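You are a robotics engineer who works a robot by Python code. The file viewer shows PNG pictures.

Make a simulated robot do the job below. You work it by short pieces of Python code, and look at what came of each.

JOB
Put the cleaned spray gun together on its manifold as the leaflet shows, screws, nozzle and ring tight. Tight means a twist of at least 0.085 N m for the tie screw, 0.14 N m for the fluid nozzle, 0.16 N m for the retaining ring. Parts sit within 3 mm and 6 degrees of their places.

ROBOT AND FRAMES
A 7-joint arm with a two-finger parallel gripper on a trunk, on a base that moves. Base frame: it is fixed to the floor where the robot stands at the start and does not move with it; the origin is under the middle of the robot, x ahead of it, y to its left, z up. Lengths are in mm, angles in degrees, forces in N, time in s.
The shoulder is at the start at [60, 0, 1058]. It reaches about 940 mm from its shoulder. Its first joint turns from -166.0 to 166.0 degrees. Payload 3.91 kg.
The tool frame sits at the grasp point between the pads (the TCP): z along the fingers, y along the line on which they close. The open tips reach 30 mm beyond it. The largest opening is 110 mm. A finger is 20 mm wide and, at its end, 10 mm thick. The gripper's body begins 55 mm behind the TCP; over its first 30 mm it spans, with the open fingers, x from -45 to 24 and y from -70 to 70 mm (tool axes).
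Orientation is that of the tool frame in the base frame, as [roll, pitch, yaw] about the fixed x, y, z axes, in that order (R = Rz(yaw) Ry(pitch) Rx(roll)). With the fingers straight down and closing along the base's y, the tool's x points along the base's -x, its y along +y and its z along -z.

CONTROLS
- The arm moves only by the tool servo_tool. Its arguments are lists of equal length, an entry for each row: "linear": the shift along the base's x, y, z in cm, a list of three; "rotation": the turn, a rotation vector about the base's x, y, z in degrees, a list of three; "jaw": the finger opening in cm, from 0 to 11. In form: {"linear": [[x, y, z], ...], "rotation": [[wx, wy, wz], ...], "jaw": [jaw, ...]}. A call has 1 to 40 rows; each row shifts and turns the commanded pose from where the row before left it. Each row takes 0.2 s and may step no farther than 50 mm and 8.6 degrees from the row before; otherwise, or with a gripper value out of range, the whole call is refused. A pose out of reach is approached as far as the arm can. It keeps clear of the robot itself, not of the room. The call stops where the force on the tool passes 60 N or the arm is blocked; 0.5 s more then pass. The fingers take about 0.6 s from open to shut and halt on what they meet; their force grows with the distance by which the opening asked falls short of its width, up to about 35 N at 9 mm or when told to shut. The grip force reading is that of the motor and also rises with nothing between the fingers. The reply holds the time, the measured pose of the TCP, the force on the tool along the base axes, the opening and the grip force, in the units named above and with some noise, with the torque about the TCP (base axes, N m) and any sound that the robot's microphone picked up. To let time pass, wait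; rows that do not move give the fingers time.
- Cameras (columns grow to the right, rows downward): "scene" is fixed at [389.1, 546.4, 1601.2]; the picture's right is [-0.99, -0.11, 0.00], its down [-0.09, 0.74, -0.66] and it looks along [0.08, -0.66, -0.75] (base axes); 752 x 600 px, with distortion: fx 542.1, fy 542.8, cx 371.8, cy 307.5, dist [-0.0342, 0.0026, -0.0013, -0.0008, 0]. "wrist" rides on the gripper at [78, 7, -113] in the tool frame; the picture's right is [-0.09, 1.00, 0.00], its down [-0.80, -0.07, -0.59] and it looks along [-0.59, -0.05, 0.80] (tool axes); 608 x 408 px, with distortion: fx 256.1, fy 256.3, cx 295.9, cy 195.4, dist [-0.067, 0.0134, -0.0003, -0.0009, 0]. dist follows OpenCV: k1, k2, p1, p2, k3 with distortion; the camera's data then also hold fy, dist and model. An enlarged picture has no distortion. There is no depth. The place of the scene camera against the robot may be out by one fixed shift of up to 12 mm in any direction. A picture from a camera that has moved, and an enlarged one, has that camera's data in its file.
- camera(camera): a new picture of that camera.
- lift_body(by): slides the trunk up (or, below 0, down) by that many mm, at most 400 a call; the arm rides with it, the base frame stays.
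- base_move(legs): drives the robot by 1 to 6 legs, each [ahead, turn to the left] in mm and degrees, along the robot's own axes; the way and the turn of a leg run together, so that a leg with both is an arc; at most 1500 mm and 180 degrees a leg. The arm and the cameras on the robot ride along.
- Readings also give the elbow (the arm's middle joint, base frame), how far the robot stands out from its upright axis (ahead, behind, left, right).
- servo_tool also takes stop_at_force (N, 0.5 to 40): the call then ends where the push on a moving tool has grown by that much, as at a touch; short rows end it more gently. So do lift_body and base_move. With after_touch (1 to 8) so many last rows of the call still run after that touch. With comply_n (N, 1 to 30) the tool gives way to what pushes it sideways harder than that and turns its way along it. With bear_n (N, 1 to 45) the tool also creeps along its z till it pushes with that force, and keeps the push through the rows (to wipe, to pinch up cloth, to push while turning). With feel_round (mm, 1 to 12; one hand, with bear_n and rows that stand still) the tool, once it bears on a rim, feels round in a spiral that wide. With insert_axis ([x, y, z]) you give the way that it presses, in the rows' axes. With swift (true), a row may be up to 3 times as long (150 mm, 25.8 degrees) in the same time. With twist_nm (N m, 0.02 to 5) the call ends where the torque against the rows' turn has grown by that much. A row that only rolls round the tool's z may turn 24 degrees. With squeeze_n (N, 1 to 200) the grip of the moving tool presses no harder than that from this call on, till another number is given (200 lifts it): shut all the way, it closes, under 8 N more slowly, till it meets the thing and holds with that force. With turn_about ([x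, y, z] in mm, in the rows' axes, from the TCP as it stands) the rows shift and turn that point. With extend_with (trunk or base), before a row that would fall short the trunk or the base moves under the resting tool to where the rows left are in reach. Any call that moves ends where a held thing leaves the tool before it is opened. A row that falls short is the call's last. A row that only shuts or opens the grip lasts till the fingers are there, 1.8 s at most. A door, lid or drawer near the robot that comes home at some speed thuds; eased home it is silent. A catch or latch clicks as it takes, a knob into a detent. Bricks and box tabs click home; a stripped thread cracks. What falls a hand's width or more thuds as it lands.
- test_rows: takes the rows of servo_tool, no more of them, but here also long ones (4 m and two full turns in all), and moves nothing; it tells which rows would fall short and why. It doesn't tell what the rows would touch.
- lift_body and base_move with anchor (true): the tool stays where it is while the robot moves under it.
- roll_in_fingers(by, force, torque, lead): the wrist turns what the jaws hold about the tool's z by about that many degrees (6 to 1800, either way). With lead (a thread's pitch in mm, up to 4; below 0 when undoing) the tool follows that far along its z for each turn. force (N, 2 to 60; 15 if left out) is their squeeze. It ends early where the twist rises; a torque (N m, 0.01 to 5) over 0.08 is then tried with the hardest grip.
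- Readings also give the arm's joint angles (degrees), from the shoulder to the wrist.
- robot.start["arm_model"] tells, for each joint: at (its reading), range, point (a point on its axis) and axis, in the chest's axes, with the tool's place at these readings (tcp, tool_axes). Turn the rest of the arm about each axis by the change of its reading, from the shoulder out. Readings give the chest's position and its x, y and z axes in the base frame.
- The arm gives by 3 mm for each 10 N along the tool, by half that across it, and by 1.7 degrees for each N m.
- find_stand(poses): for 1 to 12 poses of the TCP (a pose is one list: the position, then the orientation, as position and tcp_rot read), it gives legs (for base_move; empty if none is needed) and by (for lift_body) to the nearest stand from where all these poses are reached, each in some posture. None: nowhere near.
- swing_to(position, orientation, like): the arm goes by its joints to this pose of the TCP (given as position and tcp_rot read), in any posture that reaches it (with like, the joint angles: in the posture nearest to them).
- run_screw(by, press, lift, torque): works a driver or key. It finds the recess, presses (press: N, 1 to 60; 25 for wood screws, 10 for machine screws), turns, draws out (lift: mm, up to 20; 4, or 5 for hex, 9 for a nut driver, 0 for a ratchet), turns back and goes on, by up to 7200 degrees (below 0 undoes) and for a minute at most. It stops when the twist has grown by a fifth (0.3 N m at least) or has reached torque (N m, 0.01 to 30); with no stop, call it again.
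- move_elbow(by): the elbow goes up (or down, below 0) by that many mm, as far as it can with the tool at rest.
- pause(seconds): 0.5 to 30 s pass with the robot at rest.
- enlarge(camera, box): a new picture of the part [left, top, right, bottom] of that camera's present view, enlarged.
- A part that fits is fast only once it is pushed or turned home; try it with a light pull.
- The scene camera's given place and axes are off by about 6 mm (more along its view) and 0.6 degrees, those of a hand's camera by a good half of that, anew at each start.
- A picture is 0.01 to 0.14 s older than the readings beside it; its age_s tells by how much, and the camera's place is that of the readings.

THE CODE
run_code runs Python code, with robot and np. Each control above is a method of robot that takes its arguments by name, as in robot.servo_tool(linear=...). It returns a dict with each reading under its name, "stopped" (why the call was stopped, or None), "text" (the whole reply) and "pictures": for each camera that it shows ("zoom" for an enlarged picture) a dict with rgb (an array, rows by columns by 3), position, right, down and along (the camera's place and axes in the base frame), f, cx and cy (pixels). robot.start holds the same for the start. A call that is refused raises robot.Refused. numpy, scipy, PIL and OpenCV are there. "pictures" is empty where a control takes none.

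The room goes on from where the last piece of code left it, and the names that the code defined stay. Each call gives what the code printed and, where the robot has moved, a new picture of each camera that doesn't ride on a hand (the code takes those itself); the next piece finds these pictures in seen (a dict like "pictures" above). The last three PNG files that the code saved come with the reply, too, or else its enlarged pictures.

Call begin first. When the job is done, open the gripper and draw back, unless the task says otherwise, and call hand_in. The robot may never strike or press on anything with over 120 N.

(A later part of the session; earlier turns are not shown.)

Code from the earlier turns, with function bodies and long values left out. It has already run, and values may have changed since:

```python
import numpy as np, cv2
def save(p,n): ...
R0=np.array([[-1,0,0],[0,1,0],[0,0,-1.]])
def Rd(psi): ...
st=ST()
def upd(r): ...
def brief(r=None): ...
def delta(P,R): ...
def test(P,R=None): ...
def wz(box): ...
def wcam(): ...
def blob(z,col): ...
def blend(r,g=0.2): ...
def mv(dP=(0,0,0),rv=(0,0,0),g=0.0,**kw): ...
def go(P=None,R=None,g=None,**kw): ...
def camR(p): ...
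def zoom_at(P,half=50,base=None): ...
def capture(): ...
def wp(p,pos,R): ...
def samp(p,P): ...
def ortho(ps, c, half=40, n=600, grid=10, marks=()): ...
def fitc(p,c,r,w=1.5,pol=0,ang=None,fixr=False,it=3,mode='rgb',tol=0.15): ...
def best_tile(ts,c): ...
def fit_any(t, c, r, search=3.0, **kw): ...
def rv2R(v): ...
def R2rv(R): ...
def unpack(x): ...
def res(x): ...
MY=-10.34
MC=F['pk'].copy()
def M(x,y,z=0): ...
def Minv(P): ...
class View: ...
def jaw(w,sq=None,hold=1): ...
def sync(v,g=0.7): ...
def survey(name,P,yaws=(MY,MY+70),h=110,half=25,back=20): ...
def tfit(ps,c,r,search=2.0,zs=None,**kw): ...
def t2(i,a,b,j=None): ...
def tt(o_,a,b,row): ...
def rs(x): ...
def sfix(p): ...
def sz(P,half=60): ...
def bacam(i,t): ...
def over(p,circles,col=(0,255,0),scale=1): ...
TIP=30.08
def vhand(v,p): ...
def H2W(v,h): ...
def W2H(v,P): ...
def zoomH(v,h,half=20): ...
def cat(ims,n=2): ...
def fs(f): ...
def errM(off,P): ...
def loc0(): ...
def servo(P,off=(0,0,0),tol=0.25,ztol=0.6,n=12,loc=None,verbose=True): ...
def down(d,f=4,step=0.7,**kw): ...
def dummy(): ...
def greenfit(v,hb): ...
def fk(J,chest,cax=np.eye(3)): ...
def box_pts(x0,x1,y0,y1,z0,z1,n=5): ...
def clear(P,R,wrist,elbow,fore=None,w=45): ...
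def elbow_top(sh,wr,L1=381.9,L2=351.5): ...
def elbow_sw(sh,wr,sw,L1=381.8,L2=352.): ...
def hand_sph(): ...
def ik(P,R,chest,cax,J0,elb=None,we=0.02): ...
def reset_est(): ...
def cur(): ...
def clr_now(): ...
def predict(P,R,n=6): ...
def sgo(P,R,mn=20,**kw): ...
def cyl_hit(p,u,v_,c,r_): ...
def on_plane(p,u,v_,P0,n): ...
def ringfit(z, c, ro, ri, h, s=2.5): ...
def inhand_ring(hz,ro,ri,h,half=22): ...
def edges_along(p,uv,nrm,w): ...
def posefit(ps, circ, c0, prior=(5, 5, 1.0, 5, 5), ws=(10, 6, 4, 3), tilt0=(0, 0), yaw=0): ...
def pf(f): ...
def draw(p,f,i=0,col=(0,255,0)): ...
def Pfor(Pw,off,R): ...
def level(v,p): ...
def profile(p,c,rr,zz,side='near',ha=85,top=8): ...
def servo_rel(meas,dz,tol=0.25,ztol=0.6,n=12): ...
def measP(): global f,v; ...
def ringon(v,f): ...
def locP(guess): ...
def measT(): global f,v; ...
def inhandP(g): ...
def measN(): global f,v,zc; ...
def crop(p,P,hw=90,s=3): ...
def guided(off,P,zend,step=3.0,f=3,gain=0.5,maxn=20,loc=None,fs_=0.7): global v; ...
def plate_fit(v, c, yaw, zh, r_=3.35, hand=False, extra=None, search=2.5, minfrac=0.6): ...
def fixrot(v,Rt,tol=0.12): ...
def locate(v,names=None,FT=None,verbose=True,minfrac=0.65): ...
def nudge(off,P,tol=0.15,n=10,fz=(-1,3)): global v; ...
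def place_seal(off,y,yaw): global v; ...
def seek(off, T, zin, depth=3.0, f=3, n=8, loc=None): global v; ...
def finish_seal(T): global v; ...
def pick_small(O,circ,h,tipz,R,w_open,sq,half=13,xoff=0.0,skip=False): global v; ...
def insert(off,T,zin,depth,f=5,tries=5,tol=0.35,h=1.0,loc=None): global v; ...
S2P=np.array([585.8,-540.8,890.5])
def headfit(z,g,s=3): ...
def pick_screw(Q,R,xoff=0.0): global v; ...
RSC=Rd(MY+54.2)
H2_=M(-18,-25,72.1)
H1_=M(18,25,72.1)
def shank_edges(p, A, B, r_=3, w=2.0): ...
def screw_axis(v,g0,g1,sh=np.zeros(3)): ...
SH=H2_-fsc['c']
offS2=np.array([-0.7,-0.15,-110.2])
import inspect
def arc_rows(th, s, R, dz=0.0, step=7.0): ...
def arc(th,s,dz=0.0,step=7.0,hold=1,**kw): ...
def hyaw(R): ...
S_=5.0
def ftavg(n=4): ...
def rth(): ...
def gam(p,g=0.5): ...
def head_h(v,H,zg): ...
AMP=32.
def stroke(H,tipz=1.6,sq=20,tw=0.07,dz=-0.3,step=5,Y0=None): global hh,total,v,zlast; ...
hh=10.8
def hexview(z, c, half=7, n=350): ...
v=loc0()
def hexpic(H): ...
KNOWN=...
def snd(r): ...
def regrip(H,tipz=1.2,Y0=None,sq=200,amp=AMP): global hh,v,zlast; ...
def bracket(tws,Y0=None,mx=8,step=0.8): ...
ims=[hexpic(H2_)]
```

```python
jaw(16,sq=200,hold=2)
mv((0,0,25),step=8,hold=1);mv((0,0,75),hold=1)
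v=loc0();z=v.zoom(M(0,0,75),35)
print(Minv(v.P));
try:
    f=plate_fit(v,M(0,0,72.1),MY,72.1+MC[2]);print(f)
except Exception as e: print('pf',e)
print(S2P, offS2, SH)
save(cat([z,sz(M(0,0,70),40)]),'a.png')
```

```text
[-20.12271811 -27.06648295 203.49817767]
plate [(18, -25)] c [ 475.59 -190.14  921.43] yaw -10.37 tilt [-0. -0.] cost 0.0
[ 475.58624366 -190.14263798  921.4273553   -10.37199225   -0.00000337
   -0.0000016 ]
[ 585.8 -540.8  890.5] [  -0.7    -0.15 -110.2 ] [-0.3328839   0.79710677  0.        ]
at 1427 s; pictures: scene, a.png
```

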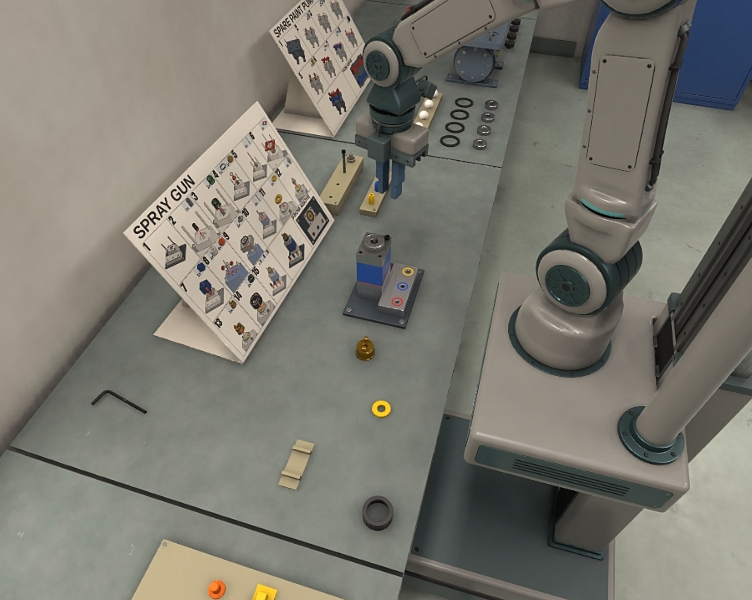

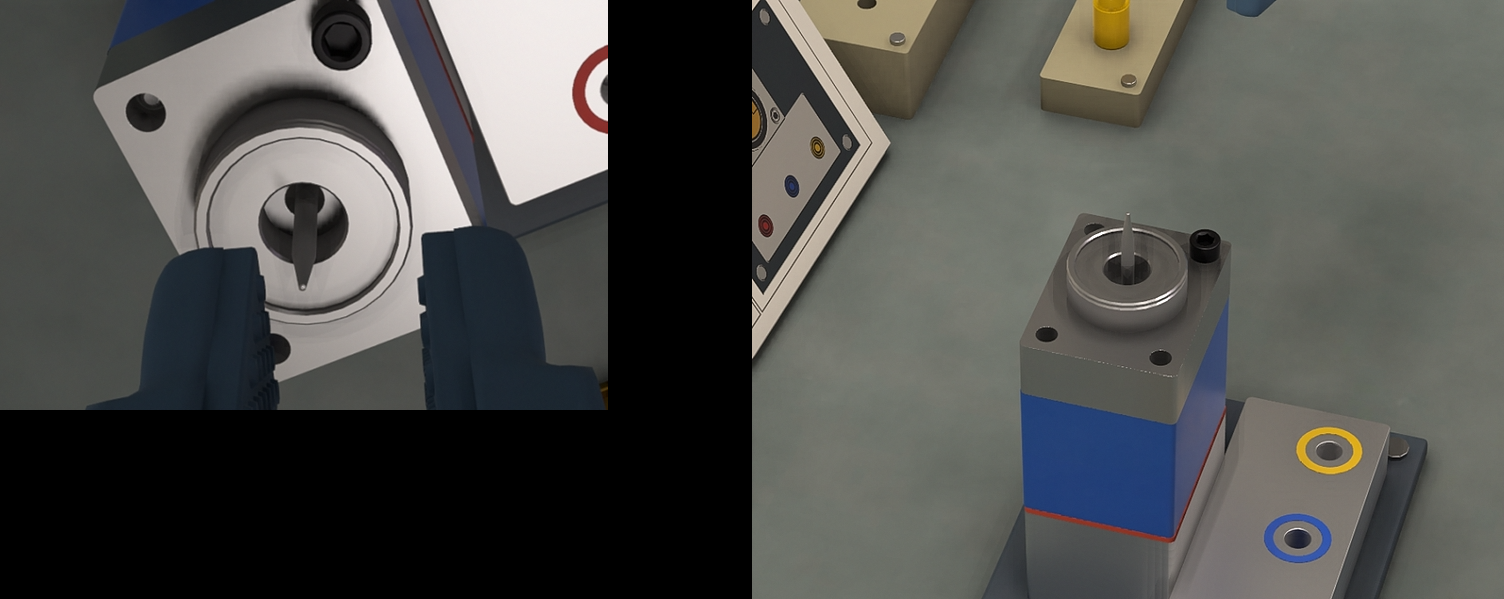

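```python
RK=Rd(MY-45)
sgo((S2P[0]-20,S2P[1]+30,1040),RK,jaw=24,squeeze_n=200)
sgo((S2P[0],S2P[1],S2P[2]+TIP+50),RK)
v=View();z=v.zoom(S2P,40);f=headfit(v.zoom(S2P,12),S2P);print(fs(f))
save(cat([z,sz(S2P,50)]),'a.png')
```

```text
[563.5, -513.2, 1038.7] [30.7, 44.4, -17.2, 64.0, 12.2, 73.1, -1.5] {'hand_leaf': 118, 'hand_wall': 274, 'arm_leaf': 202, 'arm_wall': 286, 'fing_leaf': 136, 'fing_wall': 315, 'hand_tab': 294} [ 368. -226. 1308.] 
[585.2, -540.2, 971.7] [32.6, 53.9, -15.8, 56.8, 13.7, 70.5, -1.6] {'hand_leaf': 95, 'hand_wall': 248, 'arm_leaf': 159, 'arm_wall': 260, 'fing_leaf': 126, 'fing_wall': 288, 'hand_tab': 227} [ 389. -258. 1256.] 
c=[ 584.45 -540.11  890.5 ] r=5.00 frac=1.0 sd=0.057
at 1432 s; pictures: scene, a.png
```

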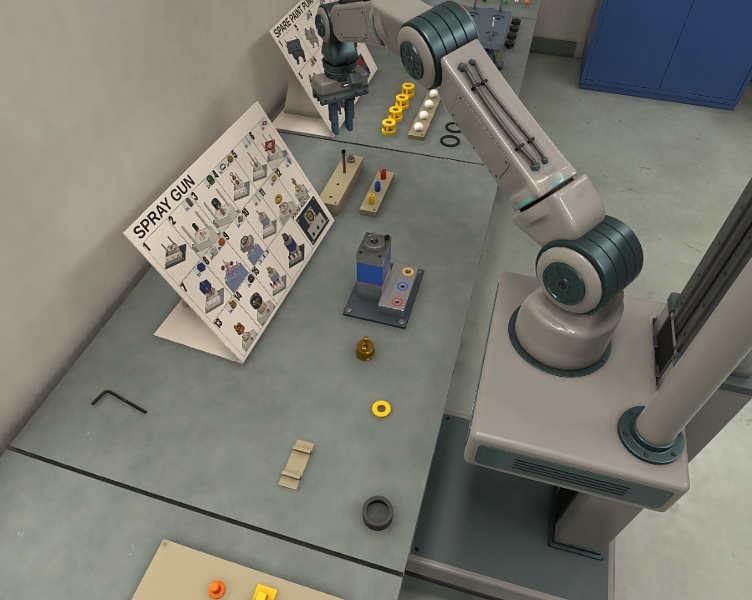

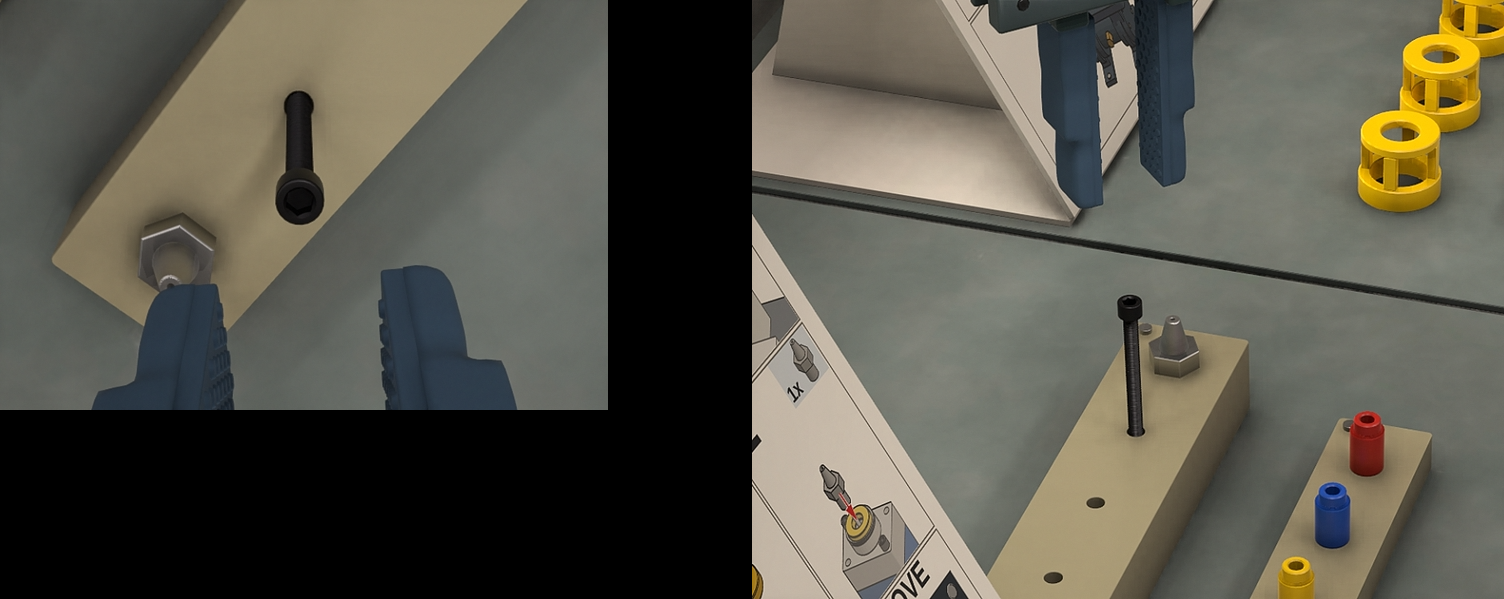

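```python
hS=pick_screw(np.array([585.0,-540.4,890.3]),RK)
```

```text
[586.2, -540.0, 927.3] [32.7, 56.3, -15.2, 59.5, 14.1, 65.5, -2.2] {'hand_leaf': 83, 'hand_wall': 247, 'arm_leaf': 141, 'arm_wall': 261, 'fing_leaf': 119, 'fing_wall': 287, 'hand_tab': 182} [ 395. -263. 1242.] 
c=[ 585.6  -540.52  890.3 ] r=5.00 frac=1.0 sd=0.053 [  0.44  -0.18 -16.01]
3 [  0.78  -0.2  -22.09]
t=1439.1 P=[584.5, -541.2, 912.5] rot=[179.8, 0.3, 125.0] F=[-0.16, 0.14, 0.34] T=[0.01, -0.02, -0.02] w=8.7 g=24.8 J=[32.7, 57.5, -15.0, 59.9, 14.2, 63.9, -2.3]  ["joints allow a turn about the tool's z of: [190.0, -190.0]"]
t=1442.9 P=[586.0, -541.4, 943.9] rot=[179.8, 0.3, 125.0] F=[-0.21, 0.43, -0.35] T=[0.0, 0.01, 0.02] w=8.7 g=25.1 J=[32.8, 55.6, -15.2, 58.3, 13.8, 67.3, -1.9]  ["joints allow a turn about the tool's z of: [190.0, -190.0]"]
c=[  0.7   -0.2  -22.09] r=5.00 frac=0.84 sd=0.115
at 1443 s; pictures: scene, a.png
```

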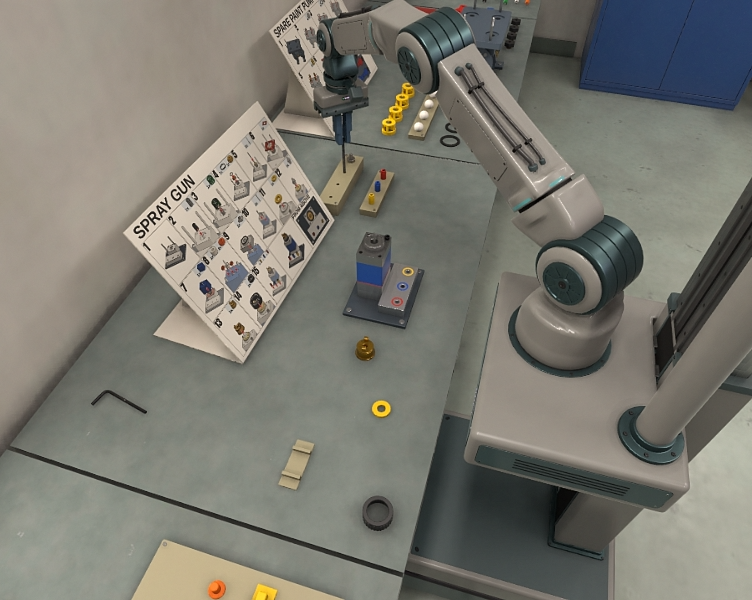

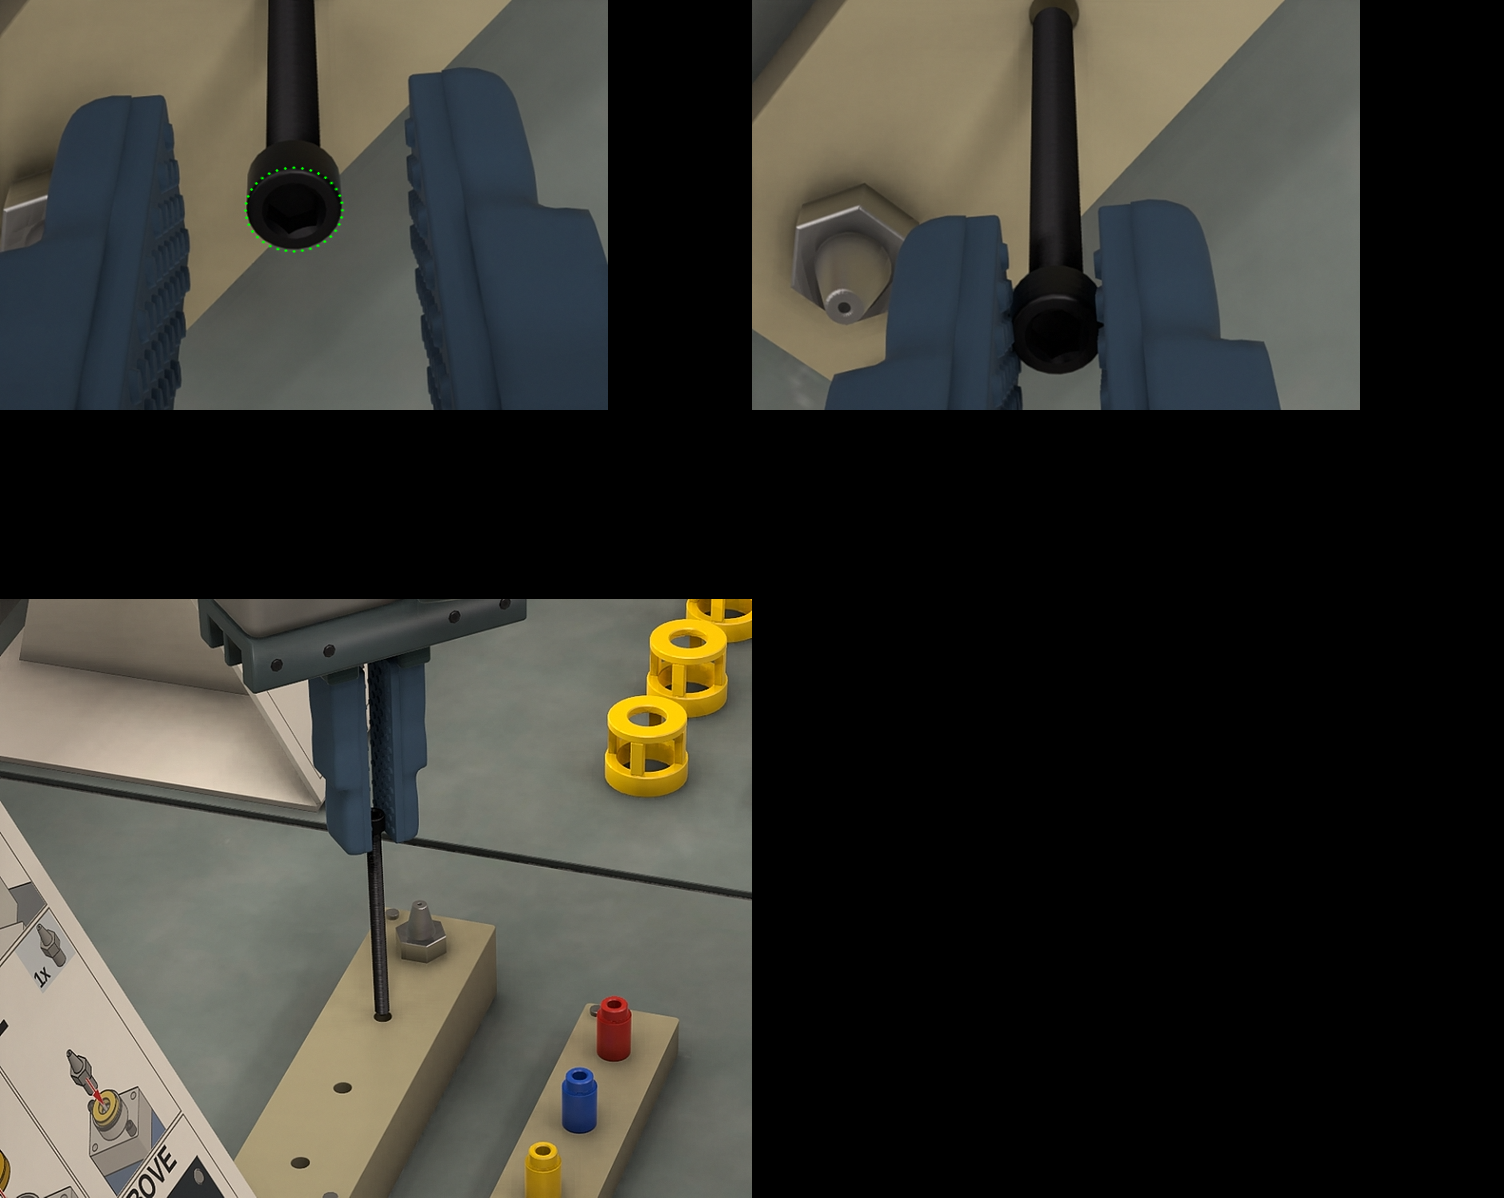

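```python
mv((0,0,15),step=4,hold=1,stop_at_force=6)
sgo((570,-520,1035),RK)
sgo((520,-330,1090),Rd(MY))
Pt=Pfor(H1_,(0.7,-0.2,0),RSC);Pt[2]=1090
sgo(Pt,RSC)
v=loc0();print(fixrot(v,RSC));v=locate(View())
g0=np.array([0.7,-0.2,-28.1]);g1=np.array([0.7,-0.2,-112.0])
x,zw,zs_=screw_axis(v,g0,g1,SH)
save(cat([zw,zs_]),'a.png')
```

```text
[571.6, -520.3, 1033.7] [31.7, 46.4, -16.1, 60.9, 12.2, 73.9, -1.4] {'hand_leaf': 115, 'hand_wall': 265, 'arm_leaf': 198, 'arm_wall': 278, 'fing_leaf': 139, 'fing_wall': 311, 'hand_tab': 289} [ 371. -235. 1298.] 
[520.9, -330.1, 1091.4] [23.4, 16.6, -7.3, 99.7, 2.4, 63.7, -31.1] {'hand_leaf': 191, 'hand_wall': 363, 'arm_leaf': 267, 'arm_wall': 360, 'fing_leaf': 188, 'fing_wall': 405, 'hand_tab': 347} [ 273. -111. 1415.] 
[497.9, -170.5, 1089.1] [16.4, 2.1, 4.0, 118.6, -0.1, 59.3, -66.3] {'hand_leaf': 229, 'hand_wall': 396, 'arm_leaf': 315, 'arm_wall': 412, 'fing_leaf': 235, 'fing_wall': 445, 'hand_tab': 344} [ 202.  -48. 1440.] 
[ 0.03 -0.04 -0.06]
loc ['b', 'r', 'ra', 'rb', 'rd', 'g1', 'g2'] corr [-0.3   0.78 -0.36 -0.06 -0.06  0.01] cost 3.9 M [ 17.42  24.34 239.89] tilt [-0.02  0.04 54.26]
axis top [ 0.02 -0.15] tip [-0.58 -0.47] [(40, np.float64(5.92)), (40, np.float64(5.93))]
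at 1450 s; pictures: scene, a.png
```

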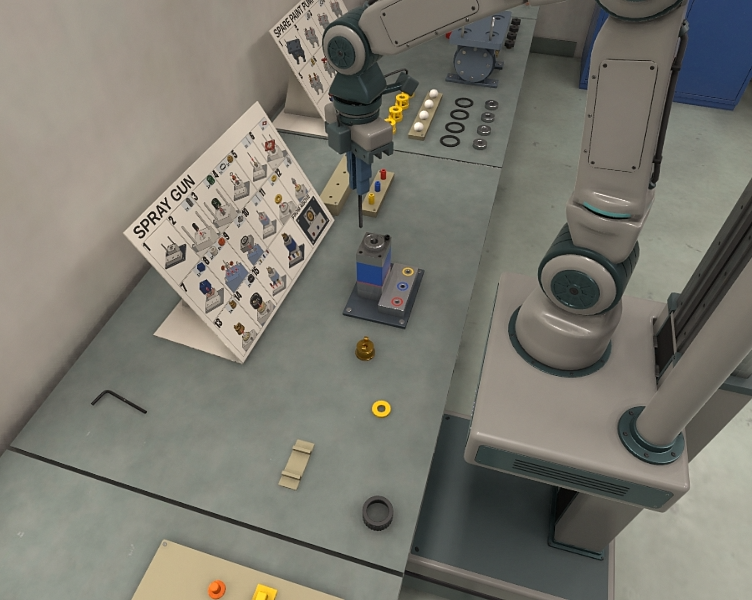

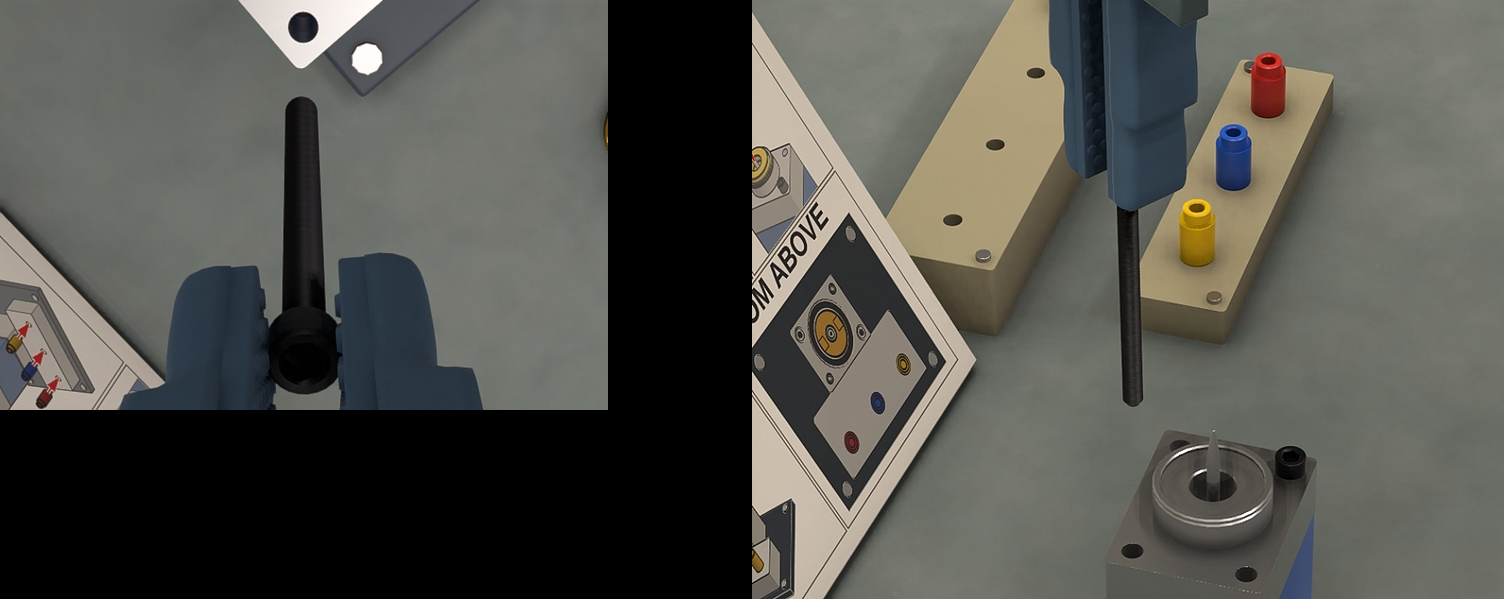

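```python
offS=np.array([-0.3,-0.45,-112.0])
go(Pfor(H1_+[0,0,8],offS,RSC),RSC,step=10)
v=servo(H1_+[0,0,3],offS,tol=0.3,ztol=0.7,n=8)
x,zw,zs_=screw_axis(v,g0,g1,SH)
z=v.zoom(H1_+[0,0,2],10);s_=sz(H1_+[0,0,2],10);s2=wp(s_,s_['position']+SH,camR(s_))
tip=H2W(v,np.r_[x[2:],-112]);print(Minv(tip))
fh=fit_any(s2,H1_,3.35,1.5);print('hole in scene',fs(fh) if fh else None, H1_)
save(cat([over(z,[(H1_,3.35),(tip,2.5)]),crop(over(s2,[(H1_,3.35),(tip,2.5)]) if False else s2,H1_,100,3)]),'a.png')
```

```text
servo [[0.77, 0.41, -3.86], '..8..', [0.25, -0.58, -0.12], [0.11, -0.26, 0.07]] n 7
axis top [ 0.08 -0.16] tip [-0.62 -0.46] [(40, np.float64(5.92)), (39, np.float64(5.93))]
[17.66219683 24.97609828 75.03288636]
hole in scene c=[ 498.2  -169.05  921.43] r=3.38 frac=0.96 sd=0.051 [ 497.80995712 -168.70141366  921.4273551 ]
at 1456 s; pictures: scene, a.png
```

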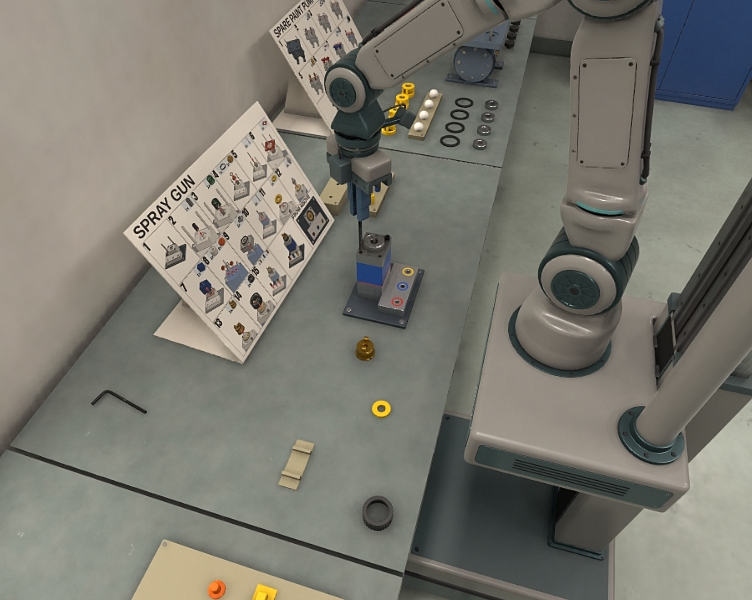

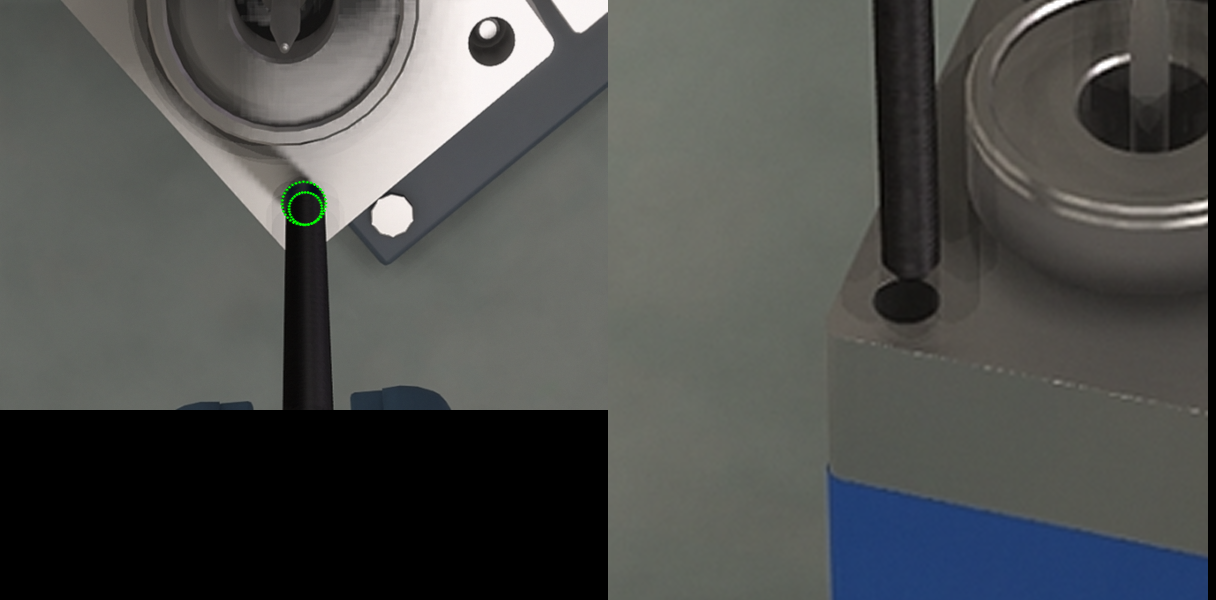

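```python
offS=np.array([-0.8,-0.45,-110.3])
e=insert(offS,H1_,-3.5,5,f=3,tries=3,tol=0.3,h=1.5)
s_=sz(H1_+[0,0,2],10);save(crop(s_,H1_,100,3),'a.png');brief()
```

```text
servo [[0.46, 0.07, -3.14], '..6..', [-0.39, -0.26, 0.36], [-0.18, -0.11, 0.29]] n 7
 try 0 [ 0.17 -0.02 -5.28] [0.19, 0.04, -0.27] 
t=1463.3 P=[498.3, -167.5, 1026.0] rot=[179.8, 0.0, -136.0] F=[0.19, 0.04, -0.27] T=[0.01, 0.0, 0.02] w=8.7 g=24.9 J=[15.9, 7.2, 4.0, 124.2, -0.5, 48.7, -65.6]  ["joints allow a turn about the tool's z of: [240.0, -110.0]"]
at 1463 s; pictures: scene, a.png
```

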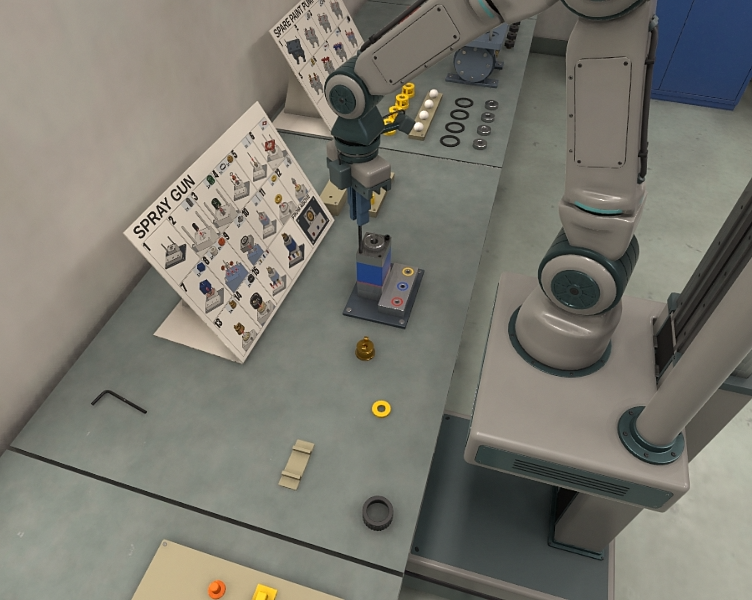

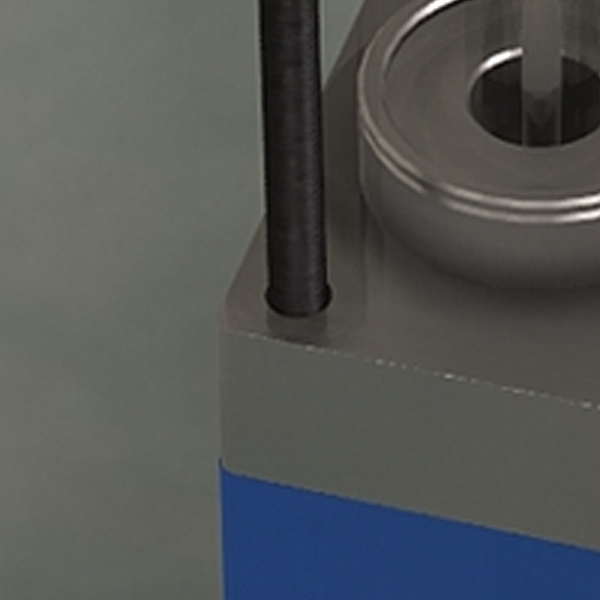

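```python
offS=np.array([-0.6,-0.35,-110.3])
e,r=guided(offS,H1_,-74,step=7,f=4,gain=0.5,maxn=14,fs_=1.2)
s_=sz(H1_+[0,0,2],30);save(cat([s_,v.zoom(H1_+[0,0,10],20)]),'a.png');brief()
```

```text
[ 0.24  0.19 -5.28] -> [0.11, 0.31, -0.23]  
  [  0.57   0.29 -11.68] -> [-0.07, 0.32, -0.13]  
  [  0.07  -0.75 -19.5 ] -> [0.03, 0.14, -0.06]  
  [ -0.14   1.03 -26.39] -> [0.26, 0.16, 0.13]  
  [ -0.59   0.25 -33.49] -> [-0.03, 0.06, -0.14]  
  [ -0.51   0.03 -41.8 ] -> [-0.36, -0.1, -0.53]  
  [ -0.12   0.18 -47.32] -> [-0.24, 0.09, -0.56]  
  [ -0.43   0.31 -55.74] -> [0.0, 0.72, 0.25]  
  [ -0.59  -1.39 -62.5 ] -> [-0.3, -2.59, 0.34]  
  [ -0.79   0.61 -69.3 ] -> [-0.42, -0.9, -0.21]  
at [  0.88   0.37 -74.36]
t=1480.9 P=[499.4, -168.0, 957.9] rot=[179.9, -0.1, -136.0] F=[-0.42, -0.9, -0.21] T=[-0.04, 0.02, 0.02] w=8.7 g=24.5 J=[15.4, 14.8, 3.8, 128.5, -1.5, 36.9, -64.5]  ["joints allow a turn about the tool's z of: [300.0, -170.0]"]
at 1481 s; pictures: scene, a.png
```

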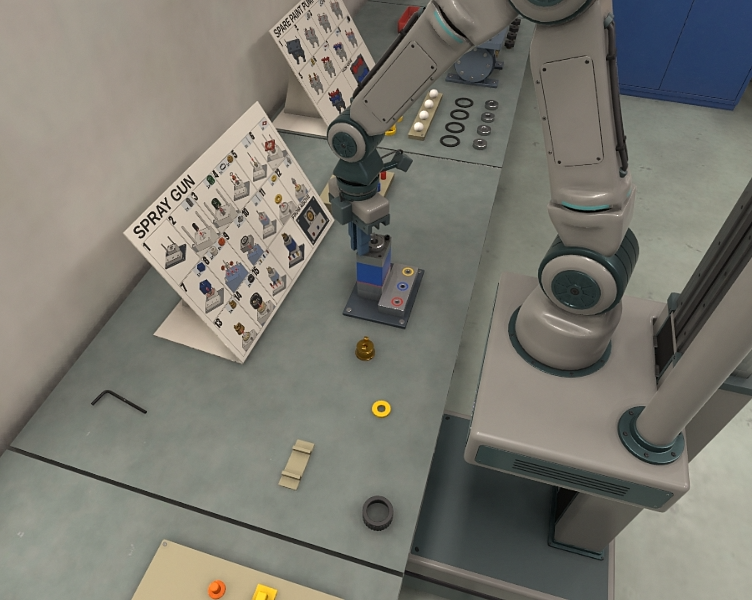

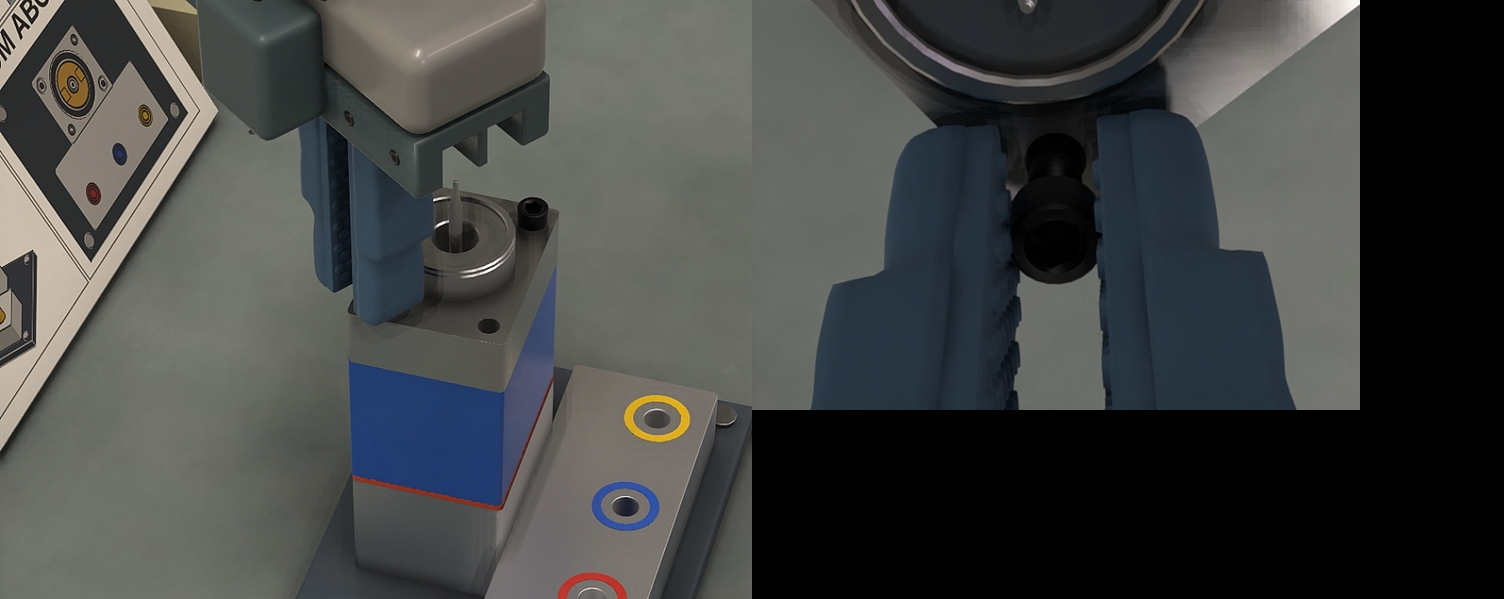

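```python
v=locate(View());save(v.b,'b.png')
e,r=guided(offS,H1_,-79.4,step=2,f=3,gain=0.5,maxn=5,fs_=0.5)
v=locate(View());hh,z=head_h(v,H1_,10.6);print('head',hh,'tips',Minv(H2W(v,(0,0,-TIP))))
save(cat([gam(z)]),'a.png');brief()
```

```text
loc ['b', 'r', 'rd', 'g1', 'g2'] corr [-0.26  0.76 -1.05 -0.08  0.04  0.  ] cost 3.0 M [ 19.16  26.41 108.04] tilt [ 0.01  0.19 54.23]
  [  0.88   0.37 -74.36] -> [-0.45, 0.02, -0.19]  
  [  0.76  -0.28 -75.7 ] -> [-0.2, 0.25, -0.86]  
  [ -0.16  -0.23 -78.2 ] -> [-0.24, 0.33, 1.18] STOP 
stopped at [ -0.1   -0.1  -79.37]
loc ['b', 'r', 'rd', 'g1', 'g2'] corr [-0.18  0.09 -0.44 -0.12  0.02 -0.02] cost 2.2 M [ 18.25  25.67 103.03] tilt [ 0.04  0.14 54.21]
head 10.87818411280955 tips [18.17552266 25.64139015 72.95122714]
t=1485.5 P=[499.1, -168.2, 952.8] rot=[179.8, 0.0, -136.0] F=[-0.24, 0.33, 1.18] T=[0.03, 0.01, -0.05] w=8.7 g=24.6 J=[15.6, 15.3, 3.8, 128.9, -1.5, 36.0, -64.7] STOP:stopped in row 5: the force on the tool changed by as much as was asked; the commanded pose now lies on the row's line, as far along as the tool got ["joints allow a turn about the tool's z of: [300.0, -170.0]", "stopped in row 5: the force on the tool changed by as much as was asked; the commanded pose now lies on the row's line, as far along as the tool got"]
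at 1486 s; pictures: scene, b.png, a.png
```

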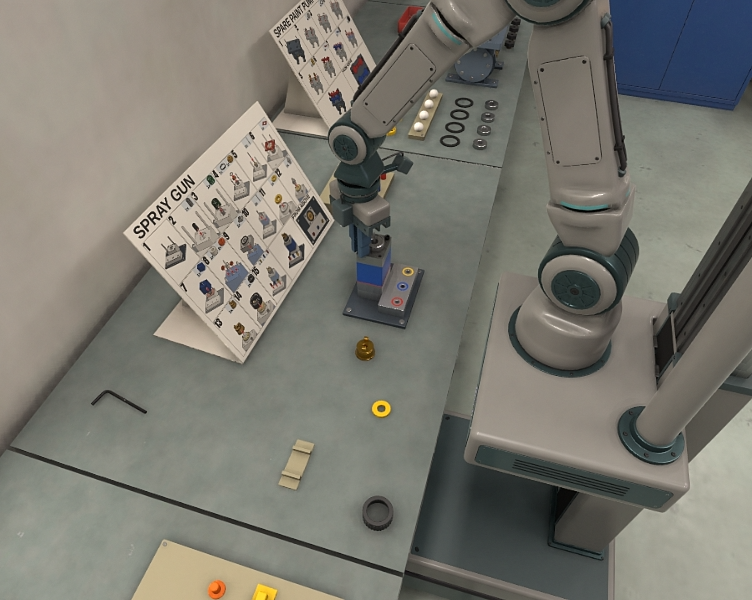

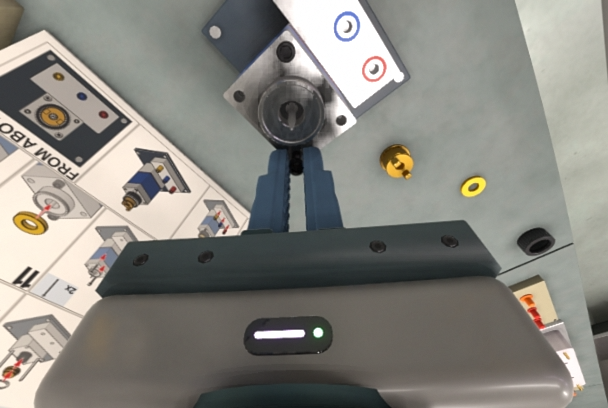

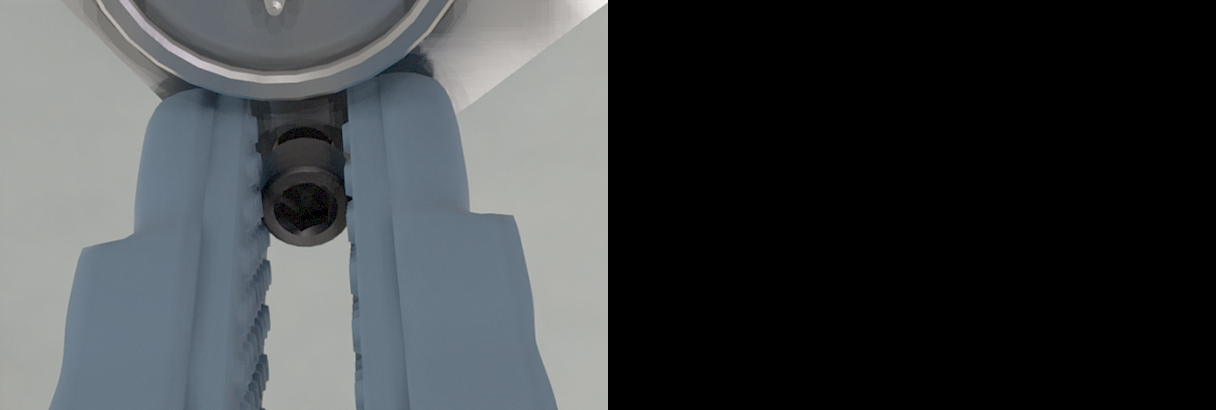

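```python
jaw(14,sq=200,hold=2);S_=-5.0
v=servo(H1_+[0,0,2.0],(S_,-0.1,-TIP),tol=0.5,ztol=0.6,n=5)
r=arc(AMP,S_,step=5,stop_at_force=3);brief();v=locate(View());print(W2H(v,H1_).round(2))
z=v.zoom(H1_+[0,0,8],22);s_=sz(H1_+[0,0,6],30)
hh=10.8;total=0
if not r['stopped']:
    for k in range(4):
        if stroke(H1_): break
save(cat([z,s_,gam(zlast),sz(H1_+[0,0,6],30)]),'a.png')
```

```text
servo [[3.23, 2.95, 1.18], '..5..', [-0.43, -0.54, 0.29], [0.49, 0.51, -0.71]] n 5
t=1491.1 P=[498.1, -164.2, 954.3] rot=[179.8, 0.1, -104.1] F=[0.5, 0.3, 0.7] T=[0.02, 0.0, 0.0] w=13.8 g=0.0 J=[20.8, 15.2, 10.2, 129.0, -4.5, 36.4, -93.3]  ["joints allow a turn about the tool's z of: [330.0, -140.0]"]
loc ['y', 'b', 'r', 'g1', 'g2'] corr [ 0.26 -0.21 -0.29 -0.14  0.06  0.01] cost 1.3 M [ 17.7   29.06 104.54] tilt [ 0.11  0.25 86.25]
[ -3.96  -0.68 -32.45]
tot 0 head 11.07 n 2 [-0.2 -0.  -0.7] w 8.7 F0 [1.25, 0.14, -0.01] F [-0.49, 0.33, 2.7] T 0.0 turn -64  
tot 64 head 10.96 n 3 [-0.6  0.3 -0.2] w 8.8 F0 [-0.41, -0.14, 0.27] F [2.29, 0.88, 0.47] T 0.0 turn -64  
tot 128 head 10.70 n 2 [-0.3  0.   0.4] w 8.7 F0 [-0.1, 0.11, 0.0] F [-0.73, -0.99, 0.05] T 0.02 turn -64  
tot 192 head 10.51 n 0 [-0.3 -0.1 -0. ] w 8.5 F0 [0.53, -0.03, 0.14] F [0.35, -0.87, 0.7] T -0.01 turn -64
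at 1523 s; pictures: scene, a.png
```

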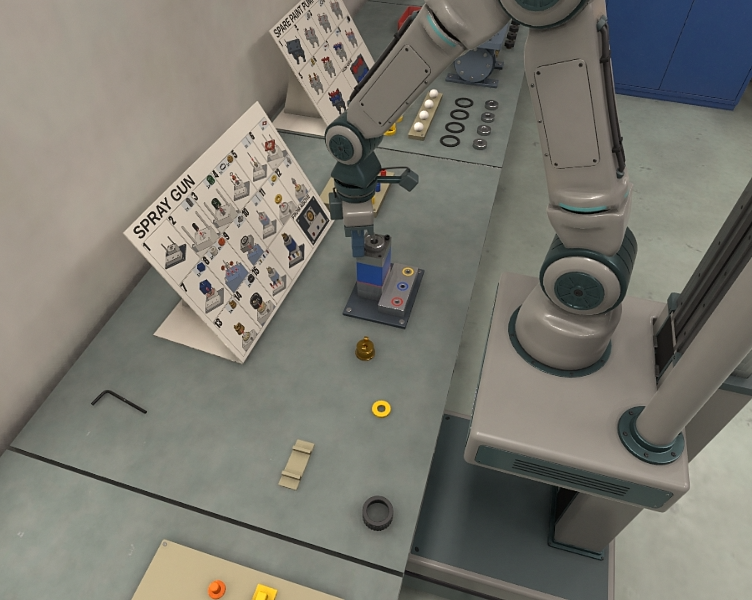

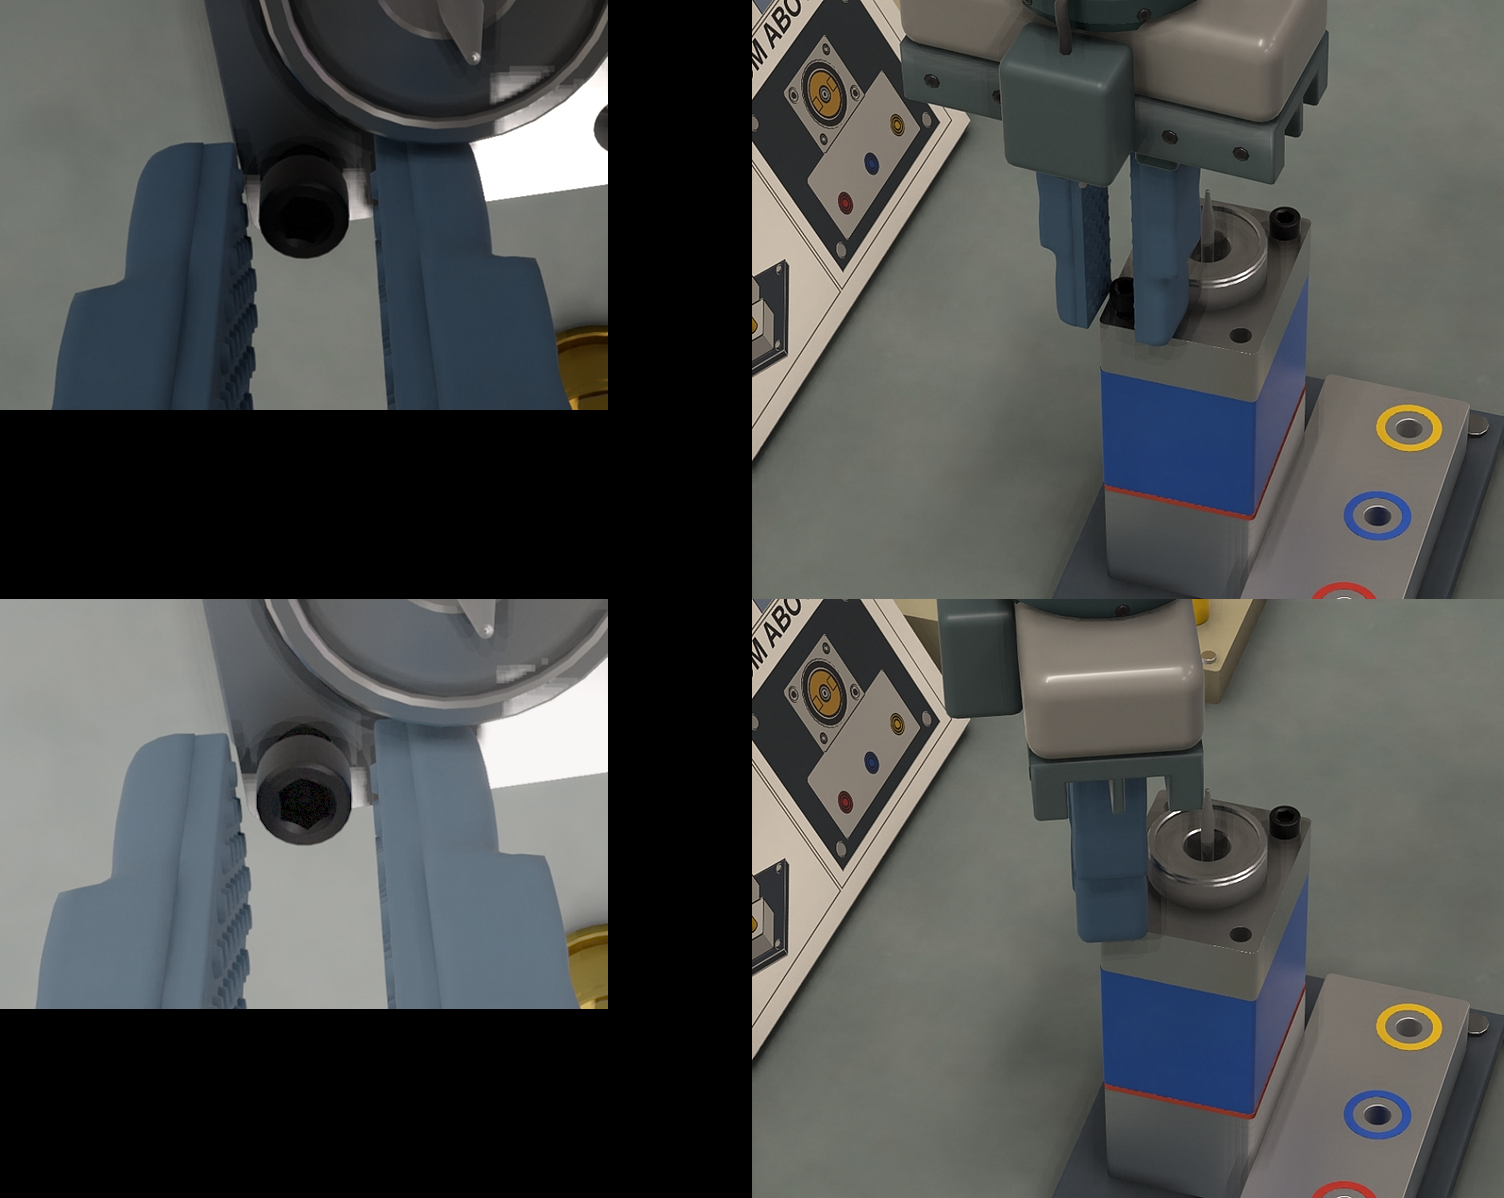

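```python
src=inspect.getsource(stroke).replace("[l for l in r['text'].split('\\n') if 'sound' in l or 'heard' in l] or ''","snd(r)").replace("hh,zlast=head_h(v,H,hh)","hh,zlast=head_h(v,H,max(6.0,HH0-total/360))")
exec(src);HH0=11.05
for k in range(20):
    if stroke(H1_,tipz=1.5): break
save(cat([gam(zlast),sz(H1_+[0,0,6],30)]),'a.png');brief()
```

```text
tot 256 head 10.40 n 1 [-0.1  0.1 -0.1] w 8.6 F0 [-0.06, -0.07, 0.32] F [0.01, -0.15, -0.09] T -0.03 turn -64  
tot 320 head 10.20 n 1 [0.3 0.2 0.4] w 8.9 F0 [-0.26, 0.04, 0.1] F [-2.8, -0.93, 0.67] T 0.03 turn -64  
tot 384 head 9.94 n 0 [-0.5  0.1  0.7] w 8.9 F0 [-0.02, -0.01, 0.31] F [-0.32, -1.25, -0.01] T 0.0 turn -64  
tot 448 head 9.81 n 1 [-0.1 -0.1  0.6] w 8.7 F0 [-0.03, -0.29, 0.18] F [-0.39, -1.03, -0.21] T 0.01 turn -64  
tot 512 head 9.63 n 1 [-0.  -0.4 -0.4] w 8.9 F0 [1.55, -0.12, 0.12] F [-1.93, 3.28, 0.51] T 0.0 turn -64  
tot 576 head 9.52 n 1 [-0.1  0.   0.2] w 9.0 F0 [0.11, 0.24, 0.21] F [2.71, 0.2, 0.35] T 0.02 turn -64  
tot 640 head 9.29 n 0 [ 0.5  0.1 -0.3] w 8.9 F0 [-0.07, 0.07, 0.18] F [2.07, 3.36, 0.07] T -0.03 turn -64  
tot 704 head 9.24 n 1 [-0.1 -0.3  0.3] w 9.0 F0 [0.08, 0.15, 0.34] F [-0.37, -0.82, 0.36] T 0.06 turn -64  
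tot 768 head 8.94 n 0 [0.1 0.4 0.1] w 9.0 F0 [-0.23, 0.07, 0.24] F [-0.62, 2.49, -2.9] T -0.01 turn -64  
tot 832 head 8.79 n 2 [-0.4  0.2 -0.6] w 8.8 F0 [-0.11, 0.07, 0.22] F [0.45, -3.17, 0.19] T 0.05 turn -64  
tot 896 head 8.62 n 3 [ 0.4 -0.1  0.2] w 8.7 F0 [-0.26, 0.08, -0.03] F [-3.35, 1.47, -0.05] T -0.01 turn -64  
tot 960 head 8.35 n 1 [ 0.3  0.2 -0. ] w 8.8 F0 [-0.31, 0.08, 0.34] F [-0.49, 0.39, 2.53] T -0.05 turn -64  
tot 1024 head 8.23 n 1 [ 0.4  0.  -0.5] w 8.9 F0 [0.18, -0.38, 0.04] F [-4.66, -0.71, 0.08] T 0.02 turn -64  
tot 1088 head 8.10 n 0 [-0.4  0.1 -0.5] w 8.7 F0 [-0.09, -0.29, -0.08] F [0.21, 3.38, 0.34] T -0.01 turn -64  
tot 1152 head 7.91 n 0 [-0.5  0.1 -0. ] w 8.8 F0 [0.23, -0.29, 0.22] F [1.92, 4.35, -0.22] T 0.0 turn -64  
tot 1216 head 7.71 n 0 [ 0.8 -0.3 -0.4] w 8.6 F0 [0.44, -0.38, -0.11] F [-1.27, 2.05, 0.24] T 0.01 turn -64  
tot 1280 head 7.48 n 1 [ 0.1 -0.3 -0.3] w 8.7 F0 [1.46, 0.17, 0.18] F [0.08, 0.15, 0.39] T -0.02 turn -64  
tot 1344 head 7.33 n 3 [-0.2  0.4 -0.4] w 8.8 F0 [-0.61, -0.09, -0.02] F [-3.61, 3.54, -0.08] T -0.05 turn -64  
tot 1408 head 7.19 n 2 [-0.4  0.2  0.4] w 8.5 F0 [-0.26, 0.17, 0.01] F [-0.76, -0.36, 0.36] T -0.04 turn -64  
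tot 1472 head 6.99 n 1 [ 0.1  0.4 -0.6] w 8.5 F0 [-0.39, 0.15, 0.47] F [-0.17, 2.13, 0.08] T 0.01 turn -64  
t=1686.1 P=[502.7, -167.7, 953.3] rot=[179.9, 0.0, -167.9] F=[-0.17, 2.13, 0.08] T=[0.01, 0.03, 0.01] w=8.5 g=20.7 J=[13.5, 15.6, 1.9, 128.2, -0.6, 36.3, -33.4]  ["joints allow a turn about the tool's z of: [270.0, -200.0]"]
at 1686 s; pictures: scene, a.png
```

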